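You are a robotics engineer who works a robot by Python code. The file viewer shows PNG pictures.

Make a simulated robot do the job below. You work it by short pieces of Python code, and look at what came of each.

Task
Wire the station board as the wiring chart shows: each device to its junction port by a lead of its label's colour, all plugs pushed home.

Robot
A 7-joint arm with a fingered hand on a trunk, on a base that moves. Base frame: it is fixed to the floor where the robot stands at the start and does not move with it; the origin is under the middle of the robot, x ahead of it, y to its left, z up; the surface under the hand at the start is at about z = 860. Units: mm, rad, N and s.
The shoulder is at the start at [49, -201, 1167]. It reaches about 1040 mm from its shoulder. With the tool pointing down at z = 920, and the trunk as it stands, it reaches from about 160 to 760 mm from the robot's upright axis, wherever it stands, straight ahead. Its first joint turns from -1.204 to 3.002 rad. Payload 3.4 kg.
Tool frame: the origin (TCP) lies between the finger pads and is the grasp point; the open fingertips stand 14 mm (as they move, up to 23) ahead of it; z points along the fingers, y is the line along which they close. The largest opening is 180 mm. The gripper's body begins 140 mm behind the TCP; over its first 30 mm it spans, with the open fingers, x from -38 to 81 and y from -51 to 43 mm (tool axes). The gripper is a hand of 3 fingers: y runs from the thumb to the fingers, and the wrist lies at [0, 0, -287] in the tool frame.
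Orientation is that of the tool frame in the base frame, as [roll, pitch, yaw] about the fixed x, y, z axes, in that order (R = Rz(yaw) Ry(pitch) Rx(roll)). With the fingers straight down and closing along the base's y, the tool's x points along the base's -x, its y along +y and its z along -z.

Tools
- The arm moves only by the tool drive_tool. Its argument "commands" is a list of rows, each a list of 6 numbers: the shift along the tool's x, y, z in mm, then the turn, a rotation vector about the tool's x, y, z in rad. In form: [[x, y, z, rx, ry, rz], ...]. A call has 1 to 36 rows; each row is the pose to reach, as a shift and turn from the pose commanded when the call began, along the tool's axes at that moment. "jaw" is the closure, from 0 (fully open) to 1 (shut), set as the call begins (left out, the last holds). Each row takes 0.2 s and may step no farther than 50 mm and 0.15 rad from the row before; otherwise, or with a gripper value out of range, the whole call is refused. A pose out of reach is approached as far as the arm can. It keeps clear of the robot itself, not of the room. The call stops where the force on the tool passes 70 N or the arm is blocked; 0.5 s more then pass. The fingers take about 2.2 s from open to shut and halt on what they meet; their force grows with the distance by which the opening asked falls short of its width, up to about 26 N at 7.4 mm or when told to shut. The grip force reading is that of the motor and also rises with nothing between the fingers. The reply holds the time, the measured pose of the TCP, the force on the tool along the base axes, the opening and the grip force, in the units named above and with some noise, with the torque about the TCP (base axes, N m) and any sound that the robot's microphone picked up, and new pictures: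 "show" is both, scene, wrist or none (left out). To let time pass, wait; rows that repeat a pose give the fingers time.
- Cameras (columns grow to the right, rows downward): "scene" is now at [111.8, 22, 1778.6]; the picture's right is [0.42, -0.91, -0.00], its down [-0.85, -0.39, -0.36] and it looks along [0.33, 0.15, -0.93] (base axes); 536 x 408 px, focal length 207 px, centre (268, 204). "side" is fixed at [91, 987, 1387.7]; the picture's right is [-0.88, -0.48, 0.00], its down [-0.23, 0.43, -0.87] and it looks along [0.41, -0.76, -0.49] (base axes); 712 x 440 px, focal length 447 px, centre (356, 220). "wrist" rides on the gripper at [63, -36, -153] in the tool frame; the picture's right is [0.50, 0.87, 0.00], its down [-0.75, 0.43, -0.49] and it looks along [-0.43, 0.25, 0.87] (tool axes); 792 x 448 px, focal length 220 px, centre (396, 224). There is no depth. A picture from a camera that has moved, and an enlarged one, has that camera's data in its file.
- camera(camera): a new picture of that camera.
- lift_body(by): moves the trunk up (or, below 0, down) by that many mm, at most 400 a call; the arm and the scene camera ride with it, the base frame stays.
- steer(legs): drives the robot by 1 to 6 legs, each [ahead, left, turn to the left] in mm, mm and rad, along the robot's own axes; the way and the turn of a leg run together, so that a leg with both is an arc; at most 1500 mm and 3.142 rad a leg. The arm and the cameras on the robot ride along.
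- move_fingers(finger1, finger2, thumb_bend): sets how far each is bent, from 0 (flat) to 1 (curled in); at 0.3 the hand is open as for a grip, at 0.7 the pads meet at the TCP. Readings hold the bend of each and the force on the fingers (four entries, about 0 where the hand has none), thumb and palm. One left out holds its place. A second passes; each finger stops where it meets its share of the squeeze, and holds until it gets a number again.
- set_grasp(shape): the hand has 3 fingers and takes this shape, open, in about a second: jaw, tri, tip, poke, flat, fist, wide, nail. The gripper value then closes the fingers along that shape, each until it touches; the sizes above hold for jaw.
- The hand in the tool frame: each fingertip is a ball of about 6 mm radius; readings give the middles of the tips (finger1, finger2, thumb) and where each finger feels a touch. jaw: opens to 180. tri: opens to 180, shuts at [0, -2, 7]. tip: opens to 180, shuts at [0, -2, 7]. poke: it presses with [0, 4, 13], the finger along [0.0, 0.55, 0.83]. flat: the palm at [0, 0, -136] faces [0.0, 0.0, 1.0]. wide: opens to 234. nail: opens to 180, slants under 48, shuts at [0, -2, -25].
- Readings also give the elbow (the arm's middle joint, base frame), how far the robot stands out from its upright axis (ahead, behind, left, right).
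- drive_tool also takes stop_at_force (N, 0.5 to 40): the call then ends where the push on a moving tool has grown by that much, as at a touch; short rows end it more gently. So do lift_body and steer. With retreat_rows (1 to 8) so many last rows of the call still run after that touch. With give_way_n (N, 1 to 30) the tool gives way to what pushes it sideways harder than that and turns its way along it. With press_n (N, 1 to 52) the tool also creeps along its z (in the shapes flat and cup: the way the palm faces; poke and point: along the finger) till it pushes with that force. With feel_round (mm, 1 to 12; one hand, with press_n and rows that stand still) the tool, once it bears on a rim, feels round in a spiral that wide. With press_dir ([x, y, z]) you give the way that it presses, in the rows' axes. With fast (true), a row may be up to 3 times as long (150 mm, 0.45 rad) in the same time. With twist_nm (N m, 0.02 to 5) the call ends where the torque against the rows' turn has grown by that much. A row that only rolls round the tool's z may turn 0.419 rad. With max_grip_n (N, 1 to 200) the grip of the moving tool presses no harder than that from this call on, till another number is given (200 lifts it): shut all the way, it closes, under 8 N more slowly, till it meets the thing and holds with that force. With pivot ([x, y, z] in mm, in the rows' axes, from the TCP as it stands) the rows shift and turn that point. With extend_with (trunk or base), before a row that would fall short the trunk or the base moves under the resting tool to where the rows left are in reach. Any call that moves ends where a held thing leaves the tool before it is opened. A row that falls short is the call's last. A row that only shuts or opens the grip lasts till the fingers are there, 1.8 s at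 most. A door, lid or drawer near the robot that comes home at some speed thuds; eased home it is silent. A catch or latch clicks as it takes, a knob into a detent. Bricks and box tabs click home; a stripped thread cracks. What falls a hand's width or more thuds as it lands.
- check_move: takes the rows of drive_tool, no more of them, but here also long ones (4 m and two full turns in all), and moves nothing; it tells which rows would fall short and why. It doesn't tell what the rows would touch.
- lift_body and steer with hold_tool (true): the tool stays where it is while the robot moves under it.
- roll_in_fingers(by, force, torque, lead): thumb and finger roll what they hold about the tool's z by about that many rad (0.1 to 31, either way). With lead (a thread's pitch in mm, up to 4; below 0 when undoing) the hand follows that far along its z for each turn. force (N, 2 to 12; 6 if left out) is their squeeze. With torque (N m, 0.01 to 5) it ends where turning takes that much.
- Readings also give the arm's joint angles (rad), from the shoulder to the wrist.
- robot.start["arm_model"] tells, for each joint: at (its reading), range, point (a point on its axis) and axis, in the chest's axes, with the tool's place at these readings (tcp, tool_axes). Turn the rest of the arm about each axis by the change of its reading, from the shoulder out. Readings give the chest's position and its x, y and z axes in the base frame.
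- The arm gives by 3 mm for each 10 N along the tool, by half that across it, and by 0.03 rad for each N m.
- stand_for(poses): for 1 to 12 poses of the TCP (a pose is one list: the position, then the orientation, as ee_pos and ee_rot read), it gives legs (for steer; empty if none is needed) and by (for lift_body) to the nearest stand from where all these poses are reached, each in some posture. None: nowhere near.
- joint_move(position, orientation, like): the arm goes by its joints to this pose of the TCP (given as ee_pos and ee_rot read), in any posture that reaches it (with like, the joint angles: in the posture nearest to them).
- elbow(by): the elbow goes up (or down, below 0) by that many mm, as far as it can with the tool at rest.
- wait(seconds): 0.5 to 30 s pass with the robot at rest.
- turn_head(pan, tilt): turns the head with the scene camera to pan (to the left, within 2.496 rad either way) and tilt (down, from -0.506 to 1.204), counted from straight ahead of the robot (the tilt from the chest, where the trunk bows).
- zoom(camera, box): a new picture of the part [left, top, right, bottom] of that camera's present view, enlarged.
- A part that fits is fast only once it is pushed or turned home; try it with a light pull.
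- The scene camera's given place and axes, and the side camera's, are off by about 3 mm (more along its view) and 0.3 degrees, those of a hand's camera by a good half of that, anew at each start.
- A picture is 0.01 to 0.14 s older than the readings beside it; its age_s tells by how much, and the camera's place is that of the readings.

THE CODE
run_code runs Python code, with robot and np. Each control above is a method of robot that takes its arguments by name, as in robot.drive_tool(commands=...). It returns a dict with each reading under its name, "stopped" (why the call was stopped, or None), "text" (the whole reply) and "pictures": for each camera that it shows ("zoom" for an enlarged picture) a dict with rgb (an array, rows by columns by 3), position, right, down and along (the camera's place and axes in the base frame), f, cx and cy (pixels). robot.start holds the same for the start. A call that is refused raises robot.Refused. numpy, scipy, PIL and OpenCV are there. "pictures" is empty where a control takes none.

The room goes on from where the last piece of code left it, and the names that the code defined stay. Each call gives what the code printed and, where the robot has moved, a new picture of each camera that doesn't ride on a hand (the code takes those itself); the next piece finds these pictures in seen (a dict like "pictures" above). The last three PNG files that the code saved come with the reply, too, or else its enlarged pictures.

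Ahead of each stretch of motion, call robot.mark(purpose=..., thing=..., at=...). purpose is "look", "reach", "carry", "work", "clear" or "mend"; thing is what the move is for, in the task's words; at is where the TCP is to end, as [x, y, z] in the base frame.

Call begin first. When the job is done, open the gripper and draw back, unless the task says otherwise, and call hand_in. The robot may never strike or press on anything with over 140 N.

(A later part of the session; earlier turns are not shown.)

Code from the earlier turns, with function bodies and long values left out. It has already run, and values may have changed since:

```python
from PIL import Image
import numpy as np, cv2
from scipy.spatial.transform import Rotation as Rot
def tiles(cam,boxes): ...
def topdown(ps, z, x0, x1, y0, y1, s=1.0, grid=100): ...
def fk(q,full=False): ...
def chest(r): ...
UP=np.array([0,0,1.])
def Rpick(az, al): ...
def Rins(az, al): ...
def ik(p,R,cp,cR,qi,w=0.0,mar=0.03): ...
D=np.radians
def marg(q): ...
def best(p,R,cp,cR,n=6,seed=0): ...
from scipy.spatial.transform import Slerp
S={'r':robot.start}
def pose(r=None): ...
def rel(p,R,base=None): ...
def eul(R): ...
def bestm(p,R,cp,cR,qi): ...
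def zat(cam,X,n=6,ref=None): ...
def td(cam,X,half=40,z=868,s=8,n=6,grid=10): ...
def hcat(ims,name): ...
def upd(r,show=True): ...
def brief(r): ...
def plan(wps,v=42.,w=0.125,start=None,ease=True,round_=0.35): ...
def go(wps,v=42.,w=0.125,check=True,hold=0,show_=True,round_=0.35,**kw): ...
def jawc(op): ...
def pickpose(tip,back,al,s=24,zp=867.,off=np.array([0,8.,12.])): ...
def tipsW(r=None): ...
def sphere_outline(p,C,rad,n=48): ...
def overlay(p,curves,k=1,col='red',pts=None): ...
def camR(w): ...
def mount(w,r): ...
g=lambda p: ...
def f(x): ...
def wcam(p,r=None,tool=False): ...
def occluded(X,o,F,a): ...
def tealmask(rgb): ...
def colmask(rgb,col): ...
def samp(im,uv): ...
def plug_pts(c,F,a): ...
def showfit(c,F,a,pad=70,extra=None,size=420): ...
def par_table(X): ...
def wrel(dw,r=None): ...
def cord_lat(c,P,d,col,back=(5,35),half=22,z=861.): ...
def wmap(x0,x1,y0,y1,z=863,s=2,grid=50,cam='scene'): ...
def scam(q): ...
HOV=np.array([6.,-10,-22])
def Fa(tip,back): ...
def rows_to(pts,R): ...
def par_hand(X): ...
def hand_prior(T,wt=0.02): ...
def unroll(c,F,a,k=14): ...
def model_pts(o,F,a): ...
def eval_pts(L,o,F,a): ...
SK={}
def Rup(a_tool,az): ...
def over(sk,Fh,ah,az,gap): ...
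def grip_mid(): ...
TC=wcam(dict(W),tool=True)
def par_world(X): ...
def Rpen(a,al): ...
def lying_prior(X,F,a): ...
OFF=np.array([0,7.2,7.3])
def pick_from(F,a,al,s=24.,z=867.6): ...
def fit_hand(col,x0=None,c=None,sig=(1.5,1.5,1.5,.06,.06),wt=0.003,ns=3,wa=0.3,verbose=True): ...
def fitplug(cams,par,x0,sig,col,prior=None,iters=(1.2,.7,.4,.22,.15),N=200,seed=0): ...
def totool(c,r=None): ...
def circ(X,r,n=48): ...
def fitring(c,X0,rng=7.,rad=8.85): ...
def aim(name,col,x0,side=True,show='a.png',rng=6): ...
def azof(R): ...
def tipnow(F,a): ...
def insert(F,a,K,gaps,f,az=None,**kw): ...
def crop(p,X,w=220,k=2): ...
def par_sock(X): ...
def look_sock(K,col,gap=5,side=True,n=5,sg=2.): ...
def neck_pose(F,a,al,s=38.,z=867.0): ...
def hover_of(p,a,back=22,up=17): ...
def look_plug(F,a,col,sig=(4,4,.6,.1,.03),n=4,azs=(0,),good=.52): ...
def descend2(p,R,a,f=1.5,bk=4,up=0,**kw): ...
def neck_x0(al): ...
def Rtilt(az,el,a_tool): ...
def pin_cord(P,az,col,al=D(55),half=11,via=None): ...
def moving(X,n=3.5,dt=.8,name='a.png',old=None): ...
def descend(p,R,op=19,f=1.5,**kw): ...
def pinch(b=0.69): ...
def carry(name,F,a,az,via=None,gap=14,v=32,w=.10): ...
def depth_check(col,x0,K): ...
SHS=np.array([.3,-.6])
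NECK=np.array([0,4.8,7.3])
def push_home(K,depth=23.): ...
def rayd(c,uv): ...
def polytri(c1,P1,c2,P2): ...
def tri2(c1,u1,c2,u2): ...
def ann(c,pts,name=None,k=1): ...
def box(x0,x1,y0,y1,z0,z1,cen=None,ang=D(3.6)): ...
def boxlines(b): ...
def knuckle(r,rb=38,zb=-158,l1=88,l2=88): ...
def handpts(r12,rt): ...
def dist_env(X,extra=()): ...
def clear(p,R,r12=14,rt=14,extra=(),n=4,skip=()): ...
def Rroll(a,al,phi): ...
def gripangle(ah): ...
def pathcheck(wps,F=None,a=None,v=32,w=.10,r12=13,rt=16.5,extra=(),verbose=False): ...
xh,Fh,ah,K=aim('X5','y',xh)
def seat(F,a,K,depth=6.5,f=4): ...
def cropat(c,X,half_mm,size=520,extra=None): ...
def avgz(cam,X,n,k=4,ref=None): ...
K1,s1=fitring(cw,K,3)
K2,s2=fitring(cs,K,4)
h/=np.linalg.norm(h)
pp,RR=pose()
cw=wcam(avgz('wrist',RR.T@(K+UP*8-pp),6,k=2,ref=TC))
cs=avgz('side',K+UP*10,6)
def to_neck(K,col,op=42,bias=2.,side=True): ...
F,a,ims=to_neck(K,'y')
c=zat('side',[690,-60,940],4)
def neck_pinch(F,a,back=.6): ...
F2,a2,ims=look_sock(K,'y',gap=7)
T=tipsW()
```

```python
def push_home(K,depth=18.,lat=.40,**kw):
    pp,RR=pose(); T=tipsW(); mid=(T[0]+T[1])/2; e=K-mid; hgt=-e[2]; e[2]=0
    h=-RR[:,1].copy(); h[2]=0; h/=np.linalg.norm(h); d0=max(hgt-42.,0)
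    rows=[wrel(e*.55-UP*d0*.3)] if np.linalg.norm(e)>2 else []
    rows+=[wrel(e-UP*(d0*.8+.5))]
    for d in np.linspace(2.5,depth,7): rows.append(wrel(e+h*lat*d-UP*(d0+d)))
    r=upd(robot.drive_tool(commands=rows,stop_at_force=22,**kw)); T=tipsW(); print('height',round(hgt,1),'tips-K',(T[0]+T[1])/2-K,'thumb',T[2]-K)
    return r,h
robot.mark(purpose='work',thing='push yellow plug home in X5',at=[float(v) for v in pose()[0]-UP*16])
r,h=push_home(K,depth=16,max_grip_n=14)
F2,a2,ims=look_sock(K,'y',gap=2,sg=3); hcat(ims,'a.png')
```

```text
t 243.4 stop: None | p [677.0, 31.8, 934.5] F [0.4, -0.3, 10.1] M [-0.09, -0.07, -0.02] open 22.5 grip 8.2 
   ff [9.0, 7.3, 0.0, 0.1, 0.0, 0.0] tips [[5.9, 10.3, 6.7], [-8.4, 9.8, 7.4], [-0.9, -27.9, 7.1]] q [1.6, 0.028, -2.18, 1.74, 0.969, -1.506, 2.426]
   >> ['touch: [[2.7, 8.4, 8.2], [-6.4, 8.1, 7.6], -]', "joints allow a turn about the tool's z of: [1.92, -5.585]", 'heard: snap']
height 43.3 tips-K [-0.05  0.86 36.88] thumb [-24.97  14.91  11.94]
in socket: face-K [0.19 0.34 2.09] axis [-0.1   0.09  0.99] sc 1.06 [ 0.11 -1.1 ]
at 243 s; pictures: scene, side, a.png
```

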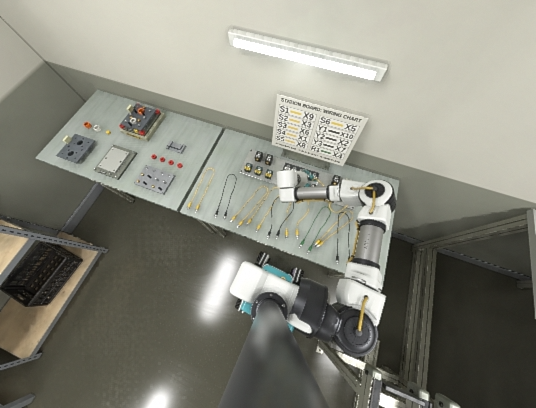

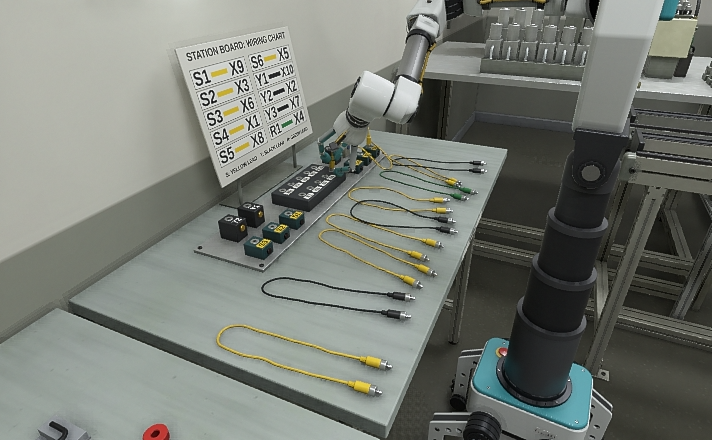

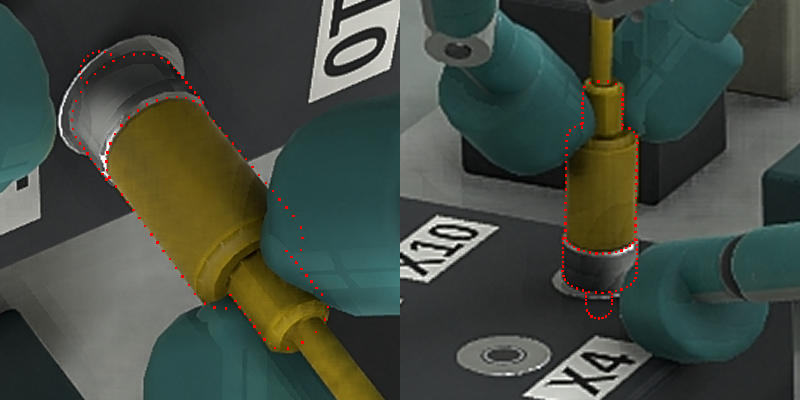

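```python
pp,RR=pose()
cw=wcam(avgz('wrist',RR.T@(K+UP*8-pp),6,k=2,ref=TC)); cs=avgz('side',K+UP*10,6)
hcat([cropat(cw,K+UP*8,22),cropat(cs,K2+UP*8,22)],'a.png')
(wmap(250,700,-330,200,z=863,s=1.8,grid=50,cam='scene')).save('m1.png')
```

```text
at 243 s; pictures: a.png, m1.png
```

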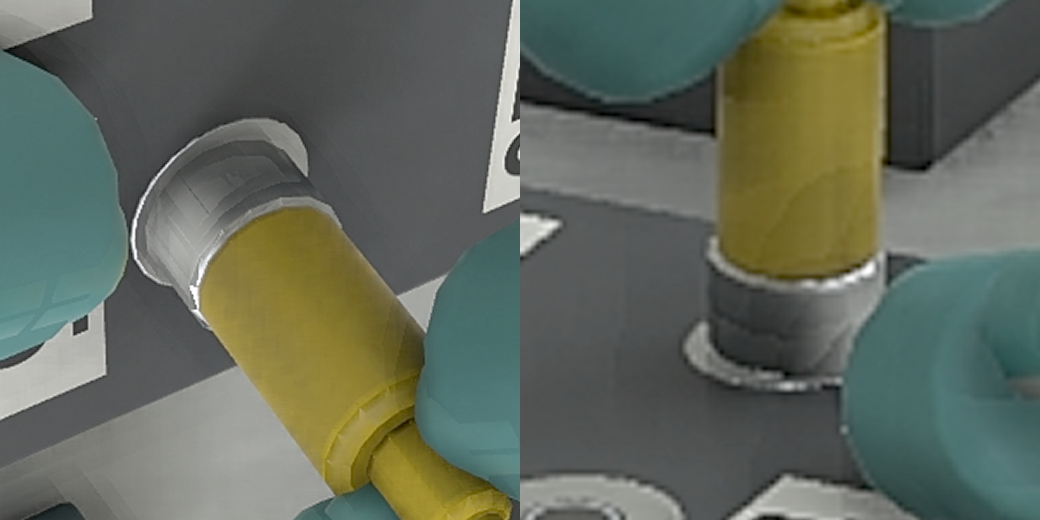

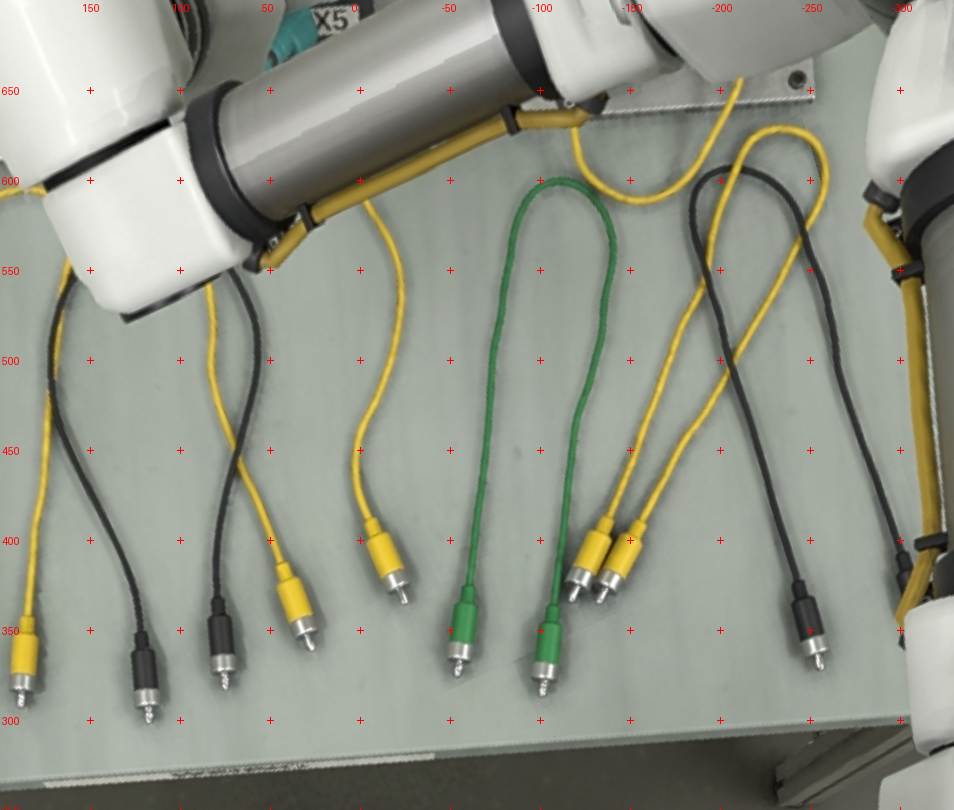

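```python
def sidec(X,n=6):
    cs=zat('side',X,n); cs=dict(cs); cs['position']=cs['position']-SHS[0]*np.array(cs['right'])-SHS[1]*np.array(cs['down']); return cs
def find_plug(col,xy,az,z=866.6,show=None,sig=(4,4,.5,.12,.02),scene=True):
    X=np.array([*xy,z]); cams=[sidec(X)]
    if scene: c=scam(zat('scene',X,6)); c['shift']=5; cams.append(c)
    pr=lambda X_,F,a: .02*(F[:,2]-z+.3)**2+200*np.minimum(X_[:,4]+.03,0)**2+.0006*(X_[:,5:]**2).sum(1)
    best=max((fitplug(cams,par_world,[*X,D(az),.01,0,0],[*sig,3,3],col,prior=pr,N=260,seed=s,iters=(2.5,1.6,1.,.6,.4)) for s in(0,1)),key=lambda o:o[3])
    x,F,a,sc=best; print(col,'mid',x[:3].round(1),'az %.1f el %.1f sc %.2f'%(np.degrees(x[3])%360,np.degrees(x[4]),sc),x[5:].round(1))
    if show is not None: show.append(showfit(cams[0],F,a,size=300)); scene and show.append(showfit(cams[1],F+x[5]*cams[1]['right']+x[6]*cams[1]['down'],a,size=300))
    return F,a
ims=[]
G1=find_plug('g',(343,-100),176,show=ims); G2=find_plug('g',(353,-53),176,show=ims)
Y81=find_plug('y',(388,-121),153); Y82=find_plug('y',(388,-139),153)
hcat(ims,'a.png')
def chest(): r=S['r']; return np.array(r['chest position']),np.array(r['chest axes']).T
cp,cR=chest(); q=np.array(S['r']['joint angles'])
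for al in (40,45):
    p,R=pick_from(*G1,D(al)); qp,e=ik(p,R,cp,cR,q,w=.5); print('pick',al,qp.round(2),round(e,1))
for name,azs in (('R1',(180,220,250,270)),('X4',(100,120,140,160))):
    for az in azs:
        R=Rins(D(az),D(44)); p=SK[name]+UP*32-R@OFF; qq,e=ik(p,R,cp,cR,qp,w=.5); print(name,az,qq.round(2),round(e,1),clear(p,R,26,26,n=2,extra=[(k,SK[k]) for k in('X5','S6')]))
```

```text
g mid [ 337.9 -100.5  866.1] az 173.1 el -0.4 sc 1.21 [2.8 2. ]
g mid [349.  -53.5 866. ] az 172.5 el -0.5 sc 1.25 [2.9 1.9]
y mid [ 389.4 -125.9  866.7] az 154.6 el 1.9 sc 1.31 [0.4 1.5]
y mid [ 389.4 -129.   866.2] az 155.0 el -0.6 sc 1.27 [-2.6 -0. ]
pick 40 [ 1.22  0.66 -1.73  1.82  2.04 -1.55  1.23] 0.0
pick 45 [ 1.29  0.68 -1.79  1.92  1.99 -1.46  1.27] 0.0
R1 180 [ 1.21  0.79 -1.74  1.89  0.36 -1.08  1.52] 0.0 [(4.0, 'R1', 'thtip'), (23.9, 'plugS6', 'th')]
R1 220 [ 1.26  0.96 -1.7   1.79  1.02 -0.5   0.38] 0.0 [(4.0, 'R1', 'thtip'), (13.2, 'plugS6', 'th')]
R1 250 [ 1.15  0.81 -1.29  1.37  1.88 -0.93 -0.91] 0.0 [(4.1, 'R1', 'thtip'), (41.6, 'Y3', 'f1tip')]
R1 270 [ 1.21  0.57 -1.19  0.88  1.98 -1.35 -1.42] 0.0 [(4.5, 'R1', 'thtip'), (46.1, 'Y3', 'f1tip')]
X4 100 [ 1.26 -0.37 -1.8   0.76  1.02 -1.9   2.56] 12.4 [(4.2, 'J', 'thtip'), (29.5, 'plugX5', 'f2tip')]
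X4 120 [ 1.47 -0.28 -2.11  1.17  1.25 -1.71  2.58] 0.0 [(4.2, 'J', 'thtip'), (21.7, 'plugX5', 'f2tip')]
X4 140 [ 1.44 -0.09 -2.04  1.52  0.93 -1.69  2.46] 0.0 [(4.2, 'J', 'thtip'), (13.9, 'plugX5', 'f2tip')]
X4 160 [ 1.38  0.11 -2.    1.76  0.63 -1.62  2.22] 0.0 [(4.2, 'J', 'thtip'), (7.4, 'plugX5', 'f2tip')]
at 243 s; pictures: a.png
```

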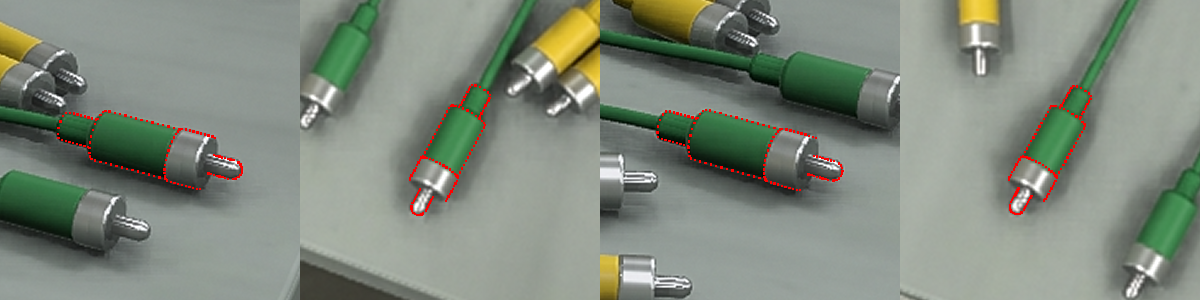

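```python
def light_pull(h,up=3.):
    Fz=max(S['r']['force'][2],6); T=np.array(S['r']['fingertips']); dy=(T[0,1]+T[1,1])/2-4.2
    u=.3*Fz+dy*.64+.5; l=dy*.77+.5
    z0=np.mean(tipsW()[:2,2])
    r=upd(robot.drive_tool(commands=[wrel(UP*u*.5-h*l*.5),wrel(UP*u-h*l),wrel(UP*(u+up)-h*(l+up*.3))]))
    print('tips rose',round(np.mean(tipsW()[:2,2])-z0,1)); return r
r=light_pull(h)
pp,RR=pose(); cs=avgz('side',K+UP*10,6); cw=wcam(avgz('wrist',RR.T@(K+UP*8-pp),6,k=2,ref=TC))
hcat([cropat(cw,K+UP*8,22,400),cropat(cs,K2+UP*8,22,400)],'a.png')
```

```text
t 244.6 stop: None | p [681.2, 27.8, 938.0] F [0.8, -0.8, -0.3] M [0.0, 0.02, 0.04] open 18.3 grip 5.0 
   ff [5.2, 4.7, 0.0, 0.0, 0.0, 0.0] tips [[8.4, 4.8, 6.9], [-6.3, 5.1, 6.1], [-0.9, -27.9, 7.1]] q [1.611, 0.042, -2.169, 1.747, 0.977, -1.503, 2.41]
   >> ['touch: [[4.7, 4.4, 6.6], [-3.1, 3.9, 5.4], -]', "joints allow a turn about the tool's z of: [1.92, -5.585]"]
tips rose 0.4
at 245 s; pictures: scene, side, a.png
```

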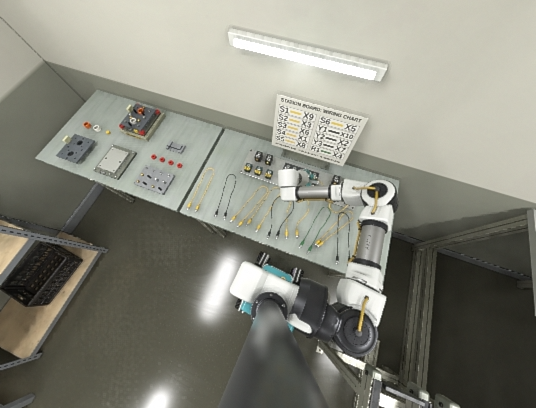

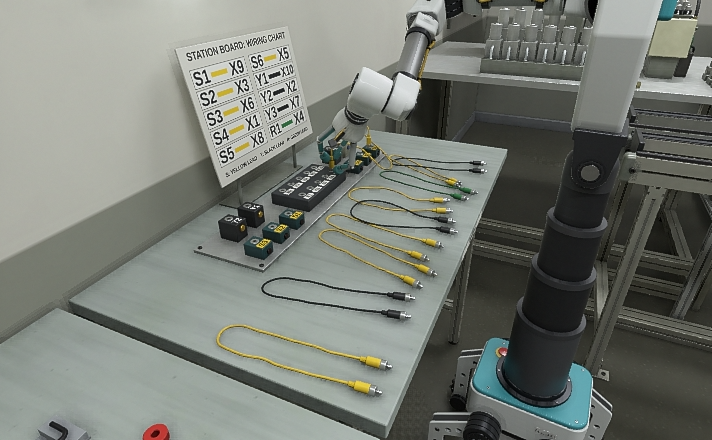

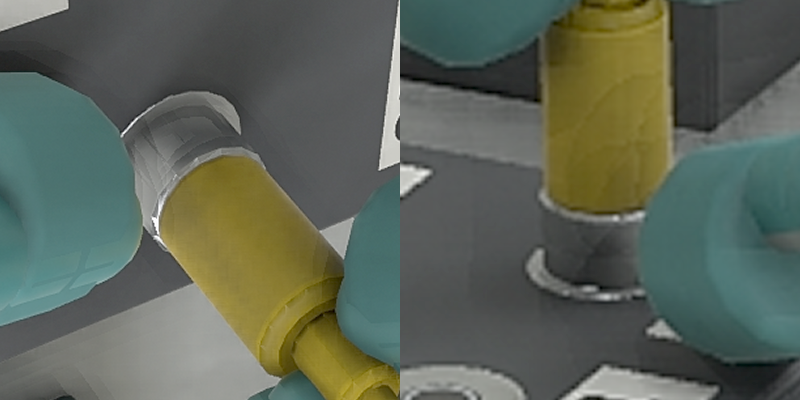

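```python
z0=np.mean(tipsW()[:2,2])
r=upd(robot.drive_tool(commands=[wrel(UP*2.5-h*.5),wrel(UP*5-h*1)]))
print('tips rose',round(np.mean(tipsW()[:2,2])-z0,1))
pp,RR=pose(); cs=avgz('side',K+UP*10,6); cw=wcam(avgz('wrist',RR.T@(K+UP*8-pp),6,k=2,ref=TC))
hcat([cropat(cw,K+UP*8,22,400),cropat(cs,K2+UP*8,22,400)],'a.png')
```

```text
t 246.4 stop: None | p [681.8, 26.6, 943.4] F [1.7, -1.3, 0.4] M [0.0, -0.02, 0.01] open 16.4 grip 3.0 
   ff [3.0, 3.6, 0.0, 0.0, 0.1, 0.0] tips [[8.2, 3.4, 6.1], [-5.3, 4.3, 6.1], [-0.9, -27.9, 7.1]] q [1.618, 0.045, -2.161, 1.749, 0.984, -1.508, 2.402]
   >> ['touch: [[3.5, 1.5, 4.8], [-1.3, 2.0, 4.8], -]', "joints allow a turn about the tool's z of: [1.92, -5.585]"]
tips rose 5.0
at 247 s; pictures: scene, side, a.png
```

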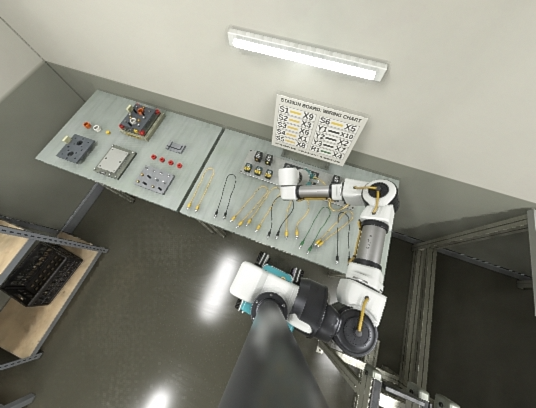

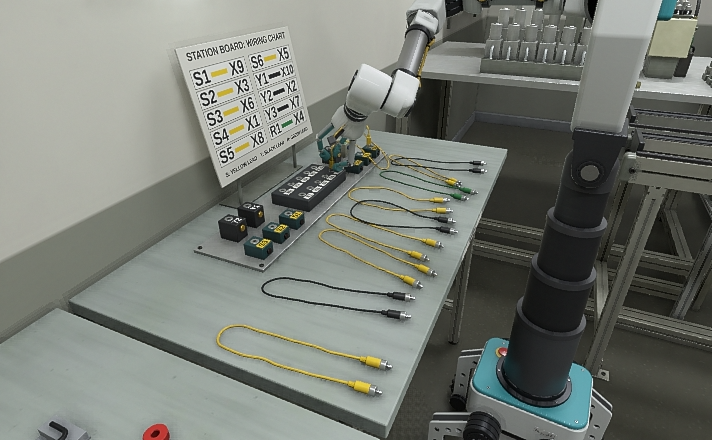

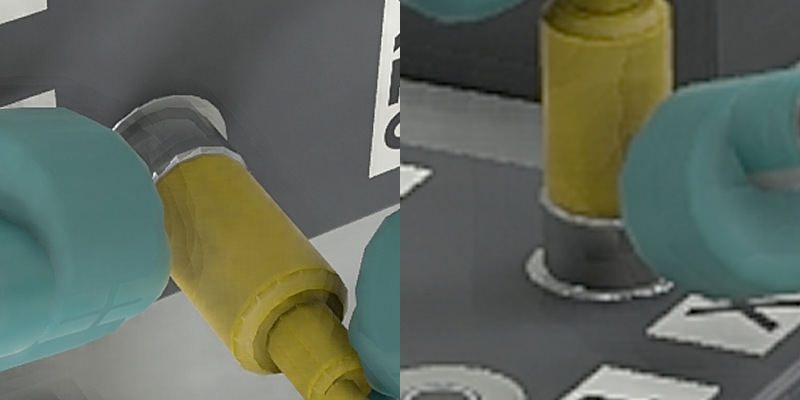

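```python
HOME={'S6':SK['S6'],'X5':K.copy()}
def extras(skip=()): return [(k,v) for k,v in HOME.items() if k not in skip]
def leave_to(F,a,al,s=25.,via=None,zmid=975,out=32,v=42,w=.125,dry=False,op=34):
    pp,RR=pose(); hh=-RR[:,1].copy(); hh[2]=0; hh/=np.linalg.norm(hh)
    p,R=pick_from(F,a,al,s=s,z=867.3); hv=p+R@HOV
    Rm=Slerp([0,1],Rot.from_matrix([RR,R]))([.03,.55,.97]).as_matrix()
    p1=pp+hh*out+UP*26; mid=(p1+hv)/2; mid[2]=zmid; d=-R[:,2]
    wps=[(pp+UP*5+hh*2,RR),(p1,Rm[0])]+(via or [(mid,Rm[1])])+[(hv+d*30+UP*8,Rm[2]),(hv,R)]
    if dry: return pathcheck(wps,v=v,w=w,r12=23,rt=23,extra=extras())
    return go(wps,v=v,w=w,jaw=jawc(op),max_grip_n=10)
def marks(p,t,at): robot.mark(purpose=p,thing=t,at=[float(v) for v in at])
AL2=D(43)
pl=leave_to(*G1,AL2,dry=True)
marks('reach','green lead, first plug',pick_from(*G1,AL2)[0])
r=leave_to(*G1,AL2)
F,a,sc,c=look_plug(*G1,'g'); hcat([showfit(c,F,a,size=500,pad=300)],'a.png')
```

```text
15 rows; [(16.0, 'plugX5', 'f1tip', 0), (32.8, 'J', 'thtip', 0), (82.0, 'S4', 'f2tip', 0), (149.8, 'S5', 'palm', 14)] every row is in reach
t 251.0 stop: None | p [359.1, -98.2, 899.9] F [-0.2, 0.5, -0.2] M [-0.01, 0.0, 0.01] open 34.8 grip 0.1 
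   ff [0.0, 0.0, 0.1, 0.1, 0.1, 0.0] tips [[21.3, 11.8, 6.1], [-19.5, 12.5, 7.1], [-0.2, -22.9, 7.3]] q [1.339, 0.649, -1.817, 1.883, 2.068, -1.47, 1.255]
   >> ["joints allow a turn about the tool's z of: [2.269, -4.363]"]
plug mid [337.02 -98.1  865.8 ] az/el [172.87 359.1 ] sc 0.57 1
at 251 s; pictures: scene, side, a.png
```

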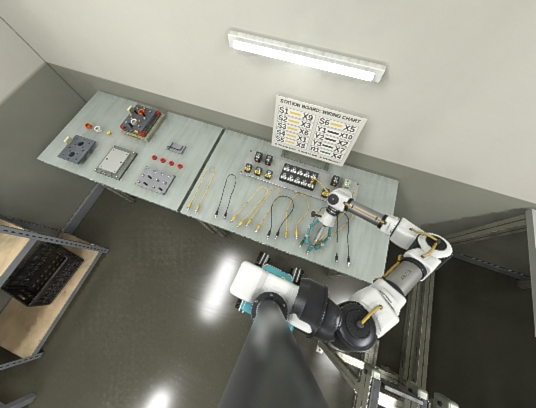

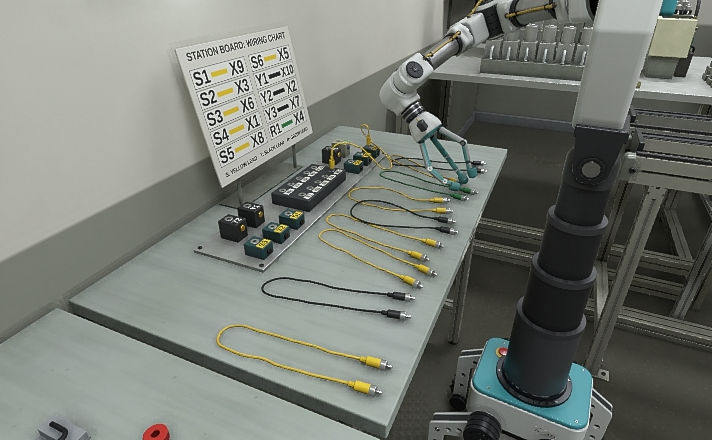

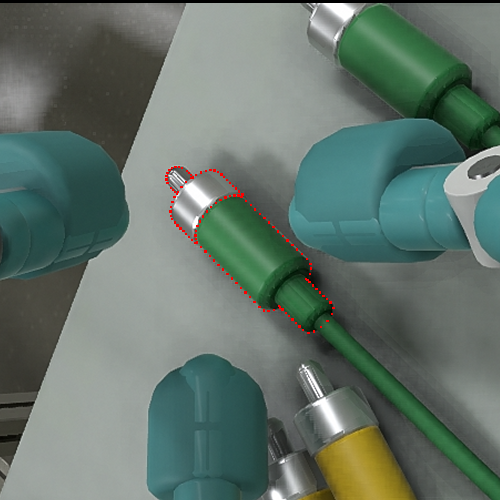

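```python
def grab(F,a,col,al,s=25.):
    p,R=pick_from(F,a,al,s=s,z=867.3); r=descend(p,R); print('tips',tipsW()[:2].round(1).tolist())
    r=pinch(); xh,Fh,ah,c=fit_hand(col,x0=[0,6,9.5,0,al],ns=2); ga=gripangle(ah); print('grip angle',ga)
    hcat([showfit(c,Fh,ah,size=400,pad=150)],'a.png'); return xh,Fh,ah,ga
c=zat('side',[690,-60,930],4); Image.fromarray(c['rgb']).resize((1068,660),Image.LANCZOS).save('c.png')
wmap(540,850,-300,120,z=900,s=2.2,grid=50,cam='scene').save('m1.png')
xh,Fh,ah,ga=grab(F,a,'g',AL2)
```

```text
t 253.9 stop: stopped in row 12: the force on the tool changed by as much as was asked; the commanded pose now lies on the row's line, as far along as the tool got | p [345.9, -98.9, 877.5] F [-0.3, -0.5, 1.8] M [-0.01, 0.03, -0.01] open 18.1 grip 0.0 
   ff [0.1, 1.0, 0.0, 0.0, 0.1, 0.1] tips [[14.1, 6.8, 7.2], [-14.5, 7.3, 7.5], [0.5, -16.0, 7.8]] q [1.299, 0.653, -1.834, 1.887, 2.03, -1.435, 1.253]
   >> ['touch: [-, [-12.8, 11.4, 13.5], -]', "joints allow a turn about the tool's z of: [2.094, -4.363]", "stopped in row 12: the force on the tool changed by as much as was asked; the commanded pose now lies on the row's line, as far along as the tool got"]
tips [[347.1, -84.8, 867.6], [343.6, -113.2, 867.0]]
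t 254.6 stop: None | p [344.8, -99.4, 878.3] F [-0.2, -0.1, 0.6] M [0.01, 0.04, 0.02] open 18.8 grip 0.1 
   ff [0.1, 0.6, 0.0, 0.1, 0.0, 0.0] tips [[13.7, 8.2, 6.9], [-13.8, 8.8, 7.0], [0.5, -16.0, 7.8]] q [1.3, 0.653, -1.833, 1.89, 2.03, -1.435, 1.257]
   >> ['touch: [-, [-19.3, 17.2, 1.7], -]', "joints allow a turn about the tool's z of: [2.094, -4.363]"]
t 255.7 stop: None | p [344.8, -99.3, 878.4] F [-0.9, -0.3, 0.5] M [-0.01, -0.03, -0.01] open 8.5 grip 5.9 
   ff [5.7, 5.9, 0.1, 0.0, 0.0, 0.0] tips [[11.2, 6.0, 8.2], [-12.1, 5.7, 9.0], [0.5, -16.0, 7.8]] q [1.3, 0.653, -1.833, 1.89, 2.03, -1.435, 1.257]
   >> ['mean force: [-0.09, -0.05, -0.18]', 'touch: [[5.6, 5.3, 8.5], [-7.9, 7.3, 9.3], -]']
[[ 344.33  -87.94  868.43]
 [ 340.61 -110.95  868.08]] [0.68, 0.67, 0.66]
hand fit [-1.13  6.15 10.69] yaw/al [-1.75 40.1 ] s_pinch 25.4 high 1.6 sc 0.451 tip [ -2.15 -15.42  36.3 ] others [([-1.7, 40.3], 0.45)]
grip angle (6.3, 23.3)
at 256 s; pictures: scene, side, c.png, m1.png, a.png
```

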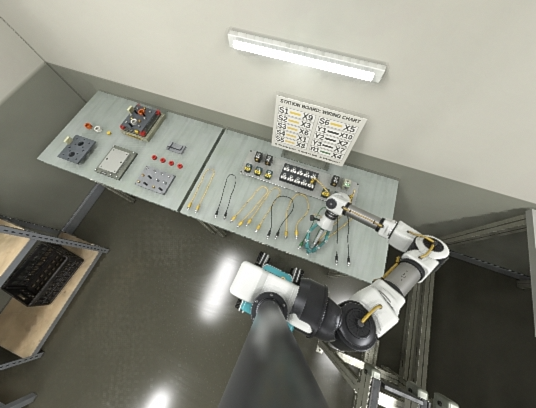

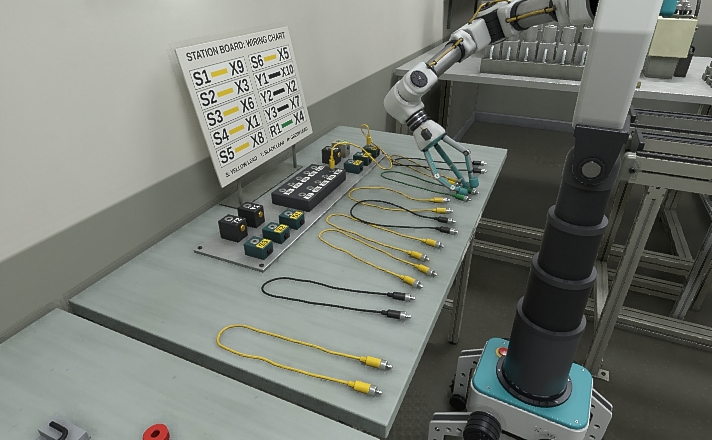

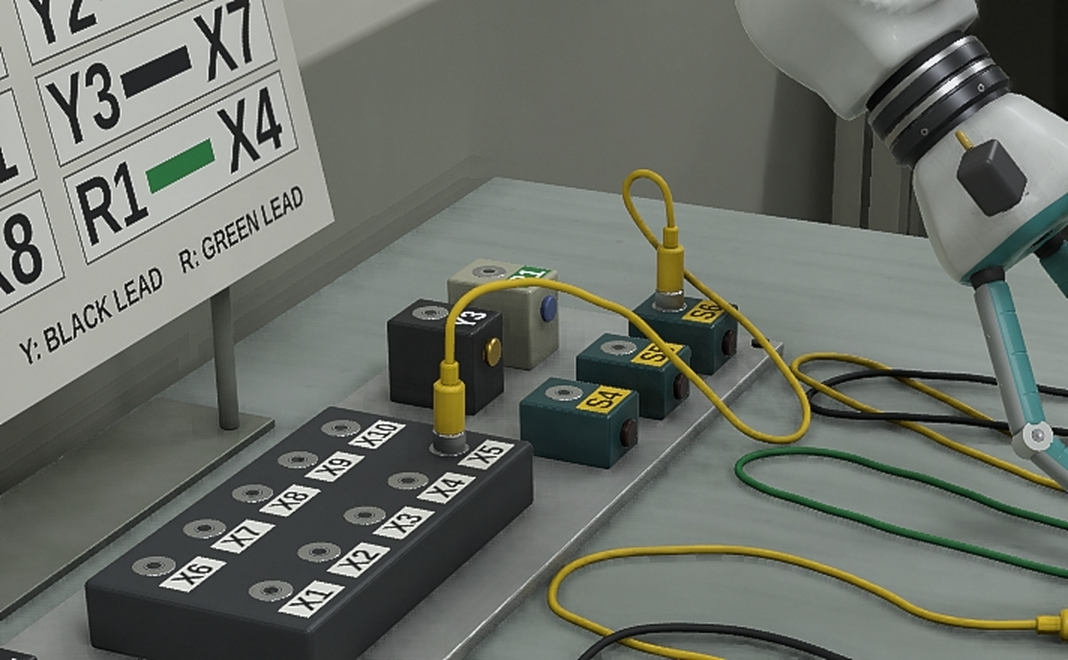

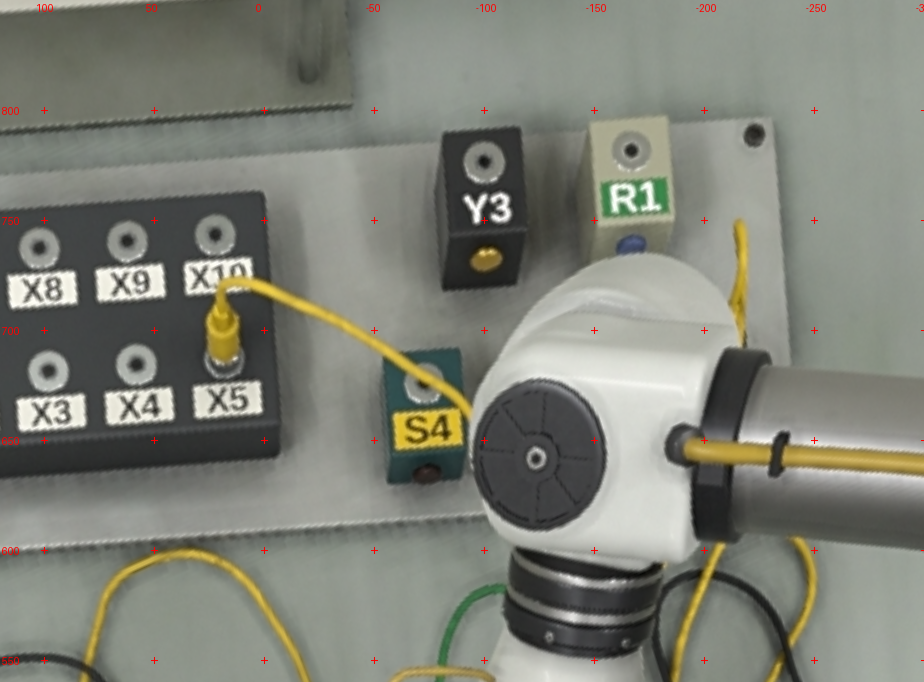

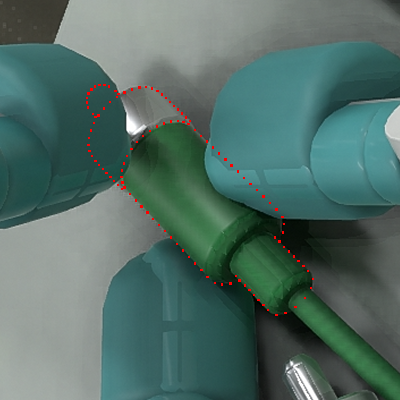

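```python
def carry2(name,F,a,az,zs=(1010,),fr=(.55,),last=(45,30),gap=14,v=36,w=.115,dry=False,via=None,lift=24):
    p,R=over(SK[name],F,a,az,gap); pp,RR=pose(); d=pp-p; d[2]=0; L=np.linalg.norm(d); d/=L
    # yaw and pitch are blended separately, so the hand pitches about its own closing line
    def Rb(t,ty):
        a0=azof(RR); da=(az-a0+np.pi)%(2*np.pi)-np.pi; Rz=lambda x: Rot.from_euler('z',x).as_matrix()
        return Rz(da*ty)@Slerp([0,1],Rot.from_matrix([RR,Rz(-da)@R]))([t]).as_matrix()[0]
    wps=[(pp+UP*lift-d*4,Rb(.03,0))]
    if via is None: via=[(*(pp+(p-pp)*f)[:2],z,f*1.1,f*1.1) for f,z in zip(fr,zs)]
    for x,y,z,t,ty in via: wps.append((np.array([x,y,z],float),Rb(min(t,1),min(ty,1))))
    wps+=[(p+d*last[0]+UP*last[1],Rb(.97,.97)),(p,R)]
    if dry: return pathcheck(wps,F,a,v=v,w=w,extra=extras(),verbose=dry>1)
    return go(wps,v=v,w=w)
kw=dict(zs=(975,1022),fr=(.35,.7),last=(28,42))
pl=carry2('R1',Fh,ah,D(272),dry=2,**kw)
```

```text
0 [ 349. -100.  895.] [(159.8, 'S5', 'palm'), (160.1, 'S4', 'palm')] (14.0, 'table')
1 [ 367. -103.  912.] [(170.3, 'S4', 'palm'), (170.5, 'S5', 'palm')] (28.5, 'table')
2 [ 386. -106.  921.] [(176.3, 'S4', 'palm'), (176.9, 'S5', 'palm')] (36.2, 'table')
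3 [ 405. -109.  930.] [(184.1, 'S4', 'palm'), (184.7, 'S5', 'f2')] (43.9, 'table')
4 [ 424. -113.  940.] [(175.2, 'S5', 'f2'), (179.9, 'S6', 'f2')] (51.7, 'table')
5 [ 443. -116.  949.] [(167.4, 'S5', 'f2'), (172.4, 'S6', 'f2')] (59.7, 'table')
6 [ 461. -119.  959.] [(162.8, 'S5', 'f2'), (167.9, 'S6', 'f2')] (67.5, 'table')
7 [ 480. -122.  968.] [(158.1, 'S5', 'f2'), (162.6, 'S4', 'f2')] (75.2, 'table')
8 [ 500. -126.  977.] [(149.7, 'S5', 'f2'), (153.9, 'S4', 'f2')] (81.8, 'table')
9 [ 518. -129.  983.] [(138.3, 'S5', 'f2tip'), (142.5, 'S4', 'f2tip')] (86.4, 'table')
10 [ 537. -132.  989.] [(126.4, 'S5', 'f2tip'), (131.8, 'S4', 'f2tip')] (90.9, 'table')
11 [ 556. -135.  995.] [(117.0, 'S5', 'f2tip'), (123.7, 'S4', 'f2tip')] (95.6, 'table')
12 [ 575. -138. 1000.] [(110.6, 'S5', 'f2tip'), (117.2, 'plugS6', 'f2')] (100.5, 'table')
13 [ 593. -141. 1006.] [(106.2, 'plugS6', 'f2tip'), (107.3, 'S5', 'f2tip')] (93.8, 'S5')
14 [ 612. -145. 1012.] [(97.7, 'plugS6', 'f2tip'), (107.1, 'S5', 'f2tip')] (86.4, 'S5')
15 [ 631. -148. 1018.] [(90.9, 'plugS6', 'thtip'), (107.7, 'S5', 'thtip')] (77.3, 'plugS6')
16 [ 652. -151. 1020.] [(78.6, 'plugS6', 'thtip'), (106.2, 'S5', 'thtip')] (64.9, 'plugS6')
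17 [ 676. -155. 1017.] [(65.7, 'plugS6', 'thtip'), (102.4, 'S5', 'thtip')] (54.1, 'plugS6')
18 [ 700. -159. 1013.] [(59.6, 'plugS6', 'thtip'), (90.7, 'R1', 'thtip')] (51.7, 'plugS6')
19 [ 724. -164. 1009.] [(62.4, 'plugS6', 'thtip'), (78.2, 'R1', 'thtip')] (57.8, 'R1')
20 [ 750. -168.  993.] [(60.4, 'R1', 'thtip'), (67.3, 'plugS6', 'thtip')] (41.5, 'R1')
21 [ 765. -170.  972.] [(39.2, 'R1', 'thtip'), (67.2, 'Y3', 'f2tip')] (20.8, 'R1')
22 [ 771. -171.  964.] [(30.6, 'R1', 'thtip'), (61.6, 'Y3', 'f2tip')] (12.3, 'R1')
23 rows; [(30.6, 'R1', 'thtip', 22), (59.6, 'plugS6', 'thtip', 18), (61.6, 'Y3', 'f2tip', 22), (66.2, 'wall', 'wrist', 22)] every row is in reach
at 256 s; pictures: scene, side
```

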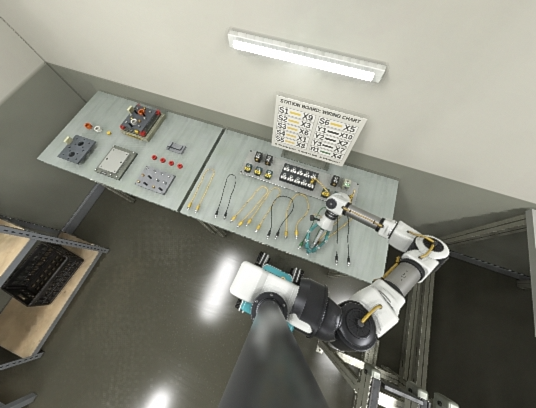

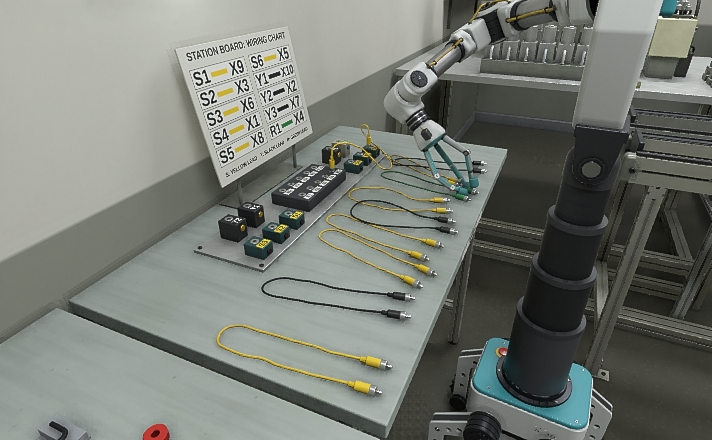

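```python
marks('carry','green lead plug to device R1',over(SK['R1'],Fh,ah,D(272),0)[0])
r=carry2('R1',Fh,ah,D(272),**kw); print(gripangle(ah))
xh,Fh,ah,K=aim('R1','g',xh)
c=zat('side',[600,-100,930],3); Image.fromarray(c['rgb']).resize((1068,660),Image.LANCZOS).save('c.png')
```

```text
t 261.7 stop: None | p [770.4, -170.3, 961.5] F [-0.5, 0.0, -0.2] M [0.0, -0.03, -0.01] open 9.7 grip 5.8 
   ff [5.6, 5.6, 0.0, 0.1, 0.0, 0.1] tips [[10.4, 5.1, 9.1], [-10.9, 8.1, 9.0], [0.5, -16.0, 7.8]] q [1.311, 0.572, -1.353, 0.915, 2.039, -1.344, -1.375]
   >> ['touch: [[5.9, 7.2, 9.5], [-6.2, 7.0, 9.6], -]', "joints allow a turn about the tool's z of: [4.712, -1.571]"]
(8.7, 21.5)
hand fit [-0.25  7.28  9.88] yaw/al [-2.89 41.06] s_pinch 24.2 high 1.1 sc 0.554 tip [ -1.95 -14.7   35.1 ] others [([-2.9, 40.9], 0.553)]
joint fit [-0.76  7.67 10.99] [-1.25 44.54] side shift [-1.02 -2.56] | ring wrist [ 771.5 -158.5  911.8] 0.58 side [ 771.4 -157.7  911.8] 0.64 -> [ 771.62 -158.24  911.56]
tip-socket [-1.18 -1.67 13.06] axis [0.01 0.08 1.  ]
at 265 s; pictures: scene, side, a.png, c.png
```

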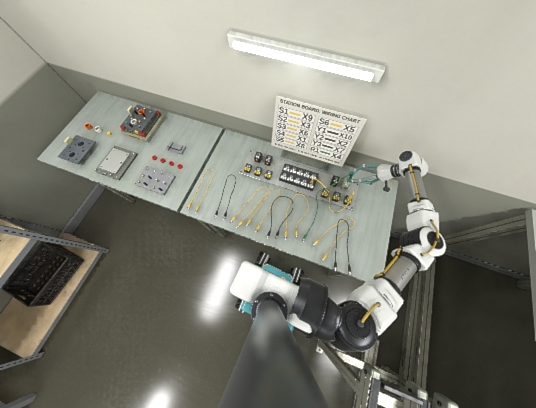

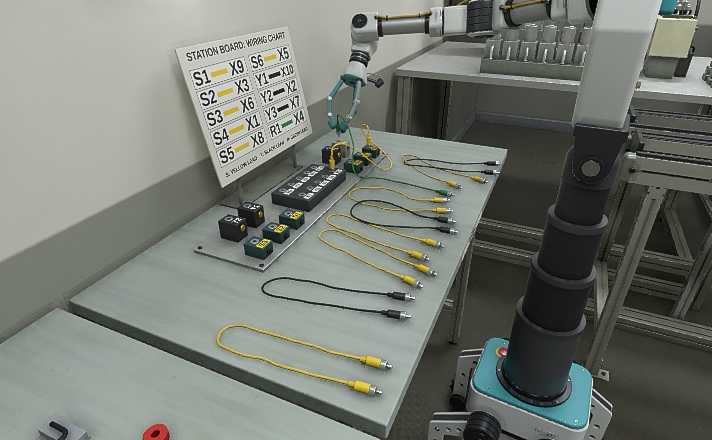

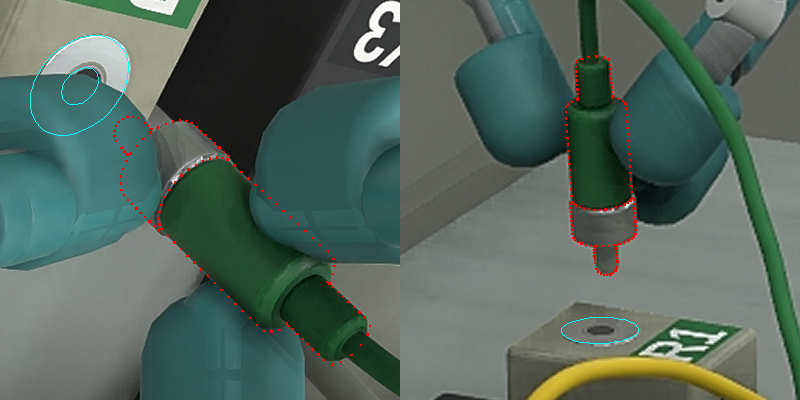

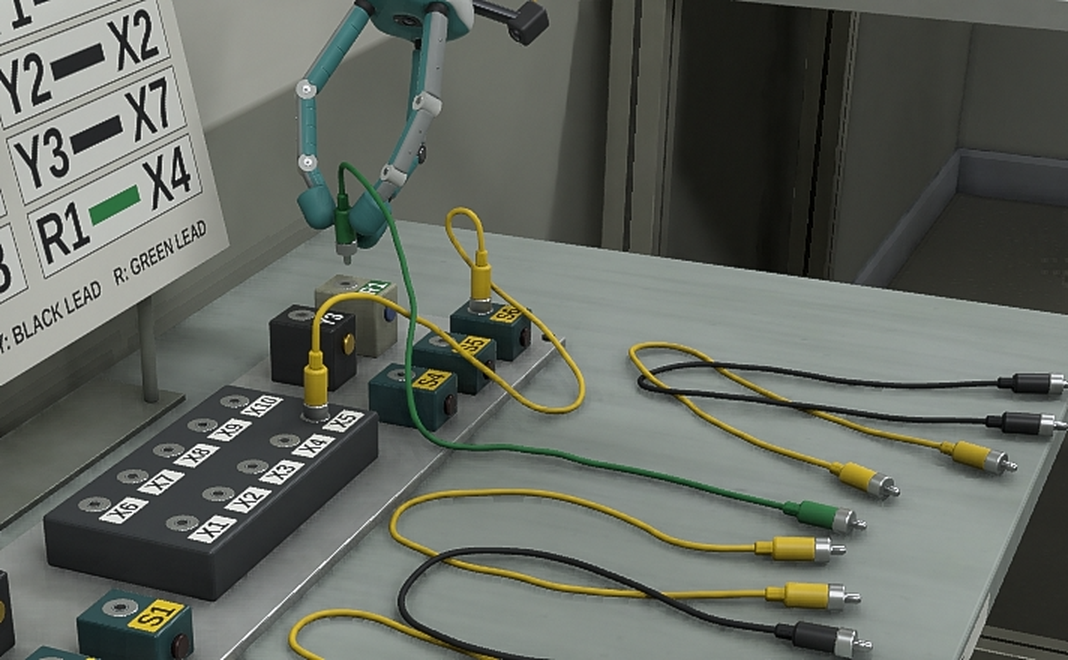

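```python
cL=c; sd=seen['side']; sn=seen['scene']
print({k:v for k,v in sd.items() if k!='rgb'})
for nm,uv in (('k far mid',(1035,383)),('k near mid',(1028,423)),('y right mid',(980,458)),('y left mid',(865,480)),('g mid',(825,517)),('k loop',(640,380)),('y loop',(632,352)),('edge',(1060,440)),('edge',(1000,560))):
    d=rayd(cL,np.array(uv)/1.5); z=860 if nm=='edge' else 866; print(nm,(cL['position']+d*(z-cL['position'][2])/d[2]).round(0))
topdown([sd,cL],865,230,700,-480,50,1.6,50).save('a.png')
topdown([sd],865,230,700,-480,50,1.6,50).save('b.png')
topdown([sn],865,230,700,-480,50,1.6,50).save('c.png')
```

```text
{'position': array([  91. ,  987. , 1387.7]), 'right': array([-0.88, -0.48,  0.  ]), 'down': array([-0.23,  0.43, -0.87]), 'along': array([ 0.41, -0.76, -0.49]), 'f': 447.2, 'cx': 356.0, 'cy': 220.0, 'age_s': 0.113}
k far mid [ 331. -326.  866.]
k near mid [ 318. -256.  866.]
y right mid [ 331. -187.  866.]
y left mid [ 384. -121.  866.]
g mid [389. -60. 866.]
k loop [ 568. -203.  866.]
y loop [ 593. -248.  866.]
edge [ 296. -252.  860.]
edge [287. -66. 860.]
at 265 s; pictures: a.png, b.png, c.png
```

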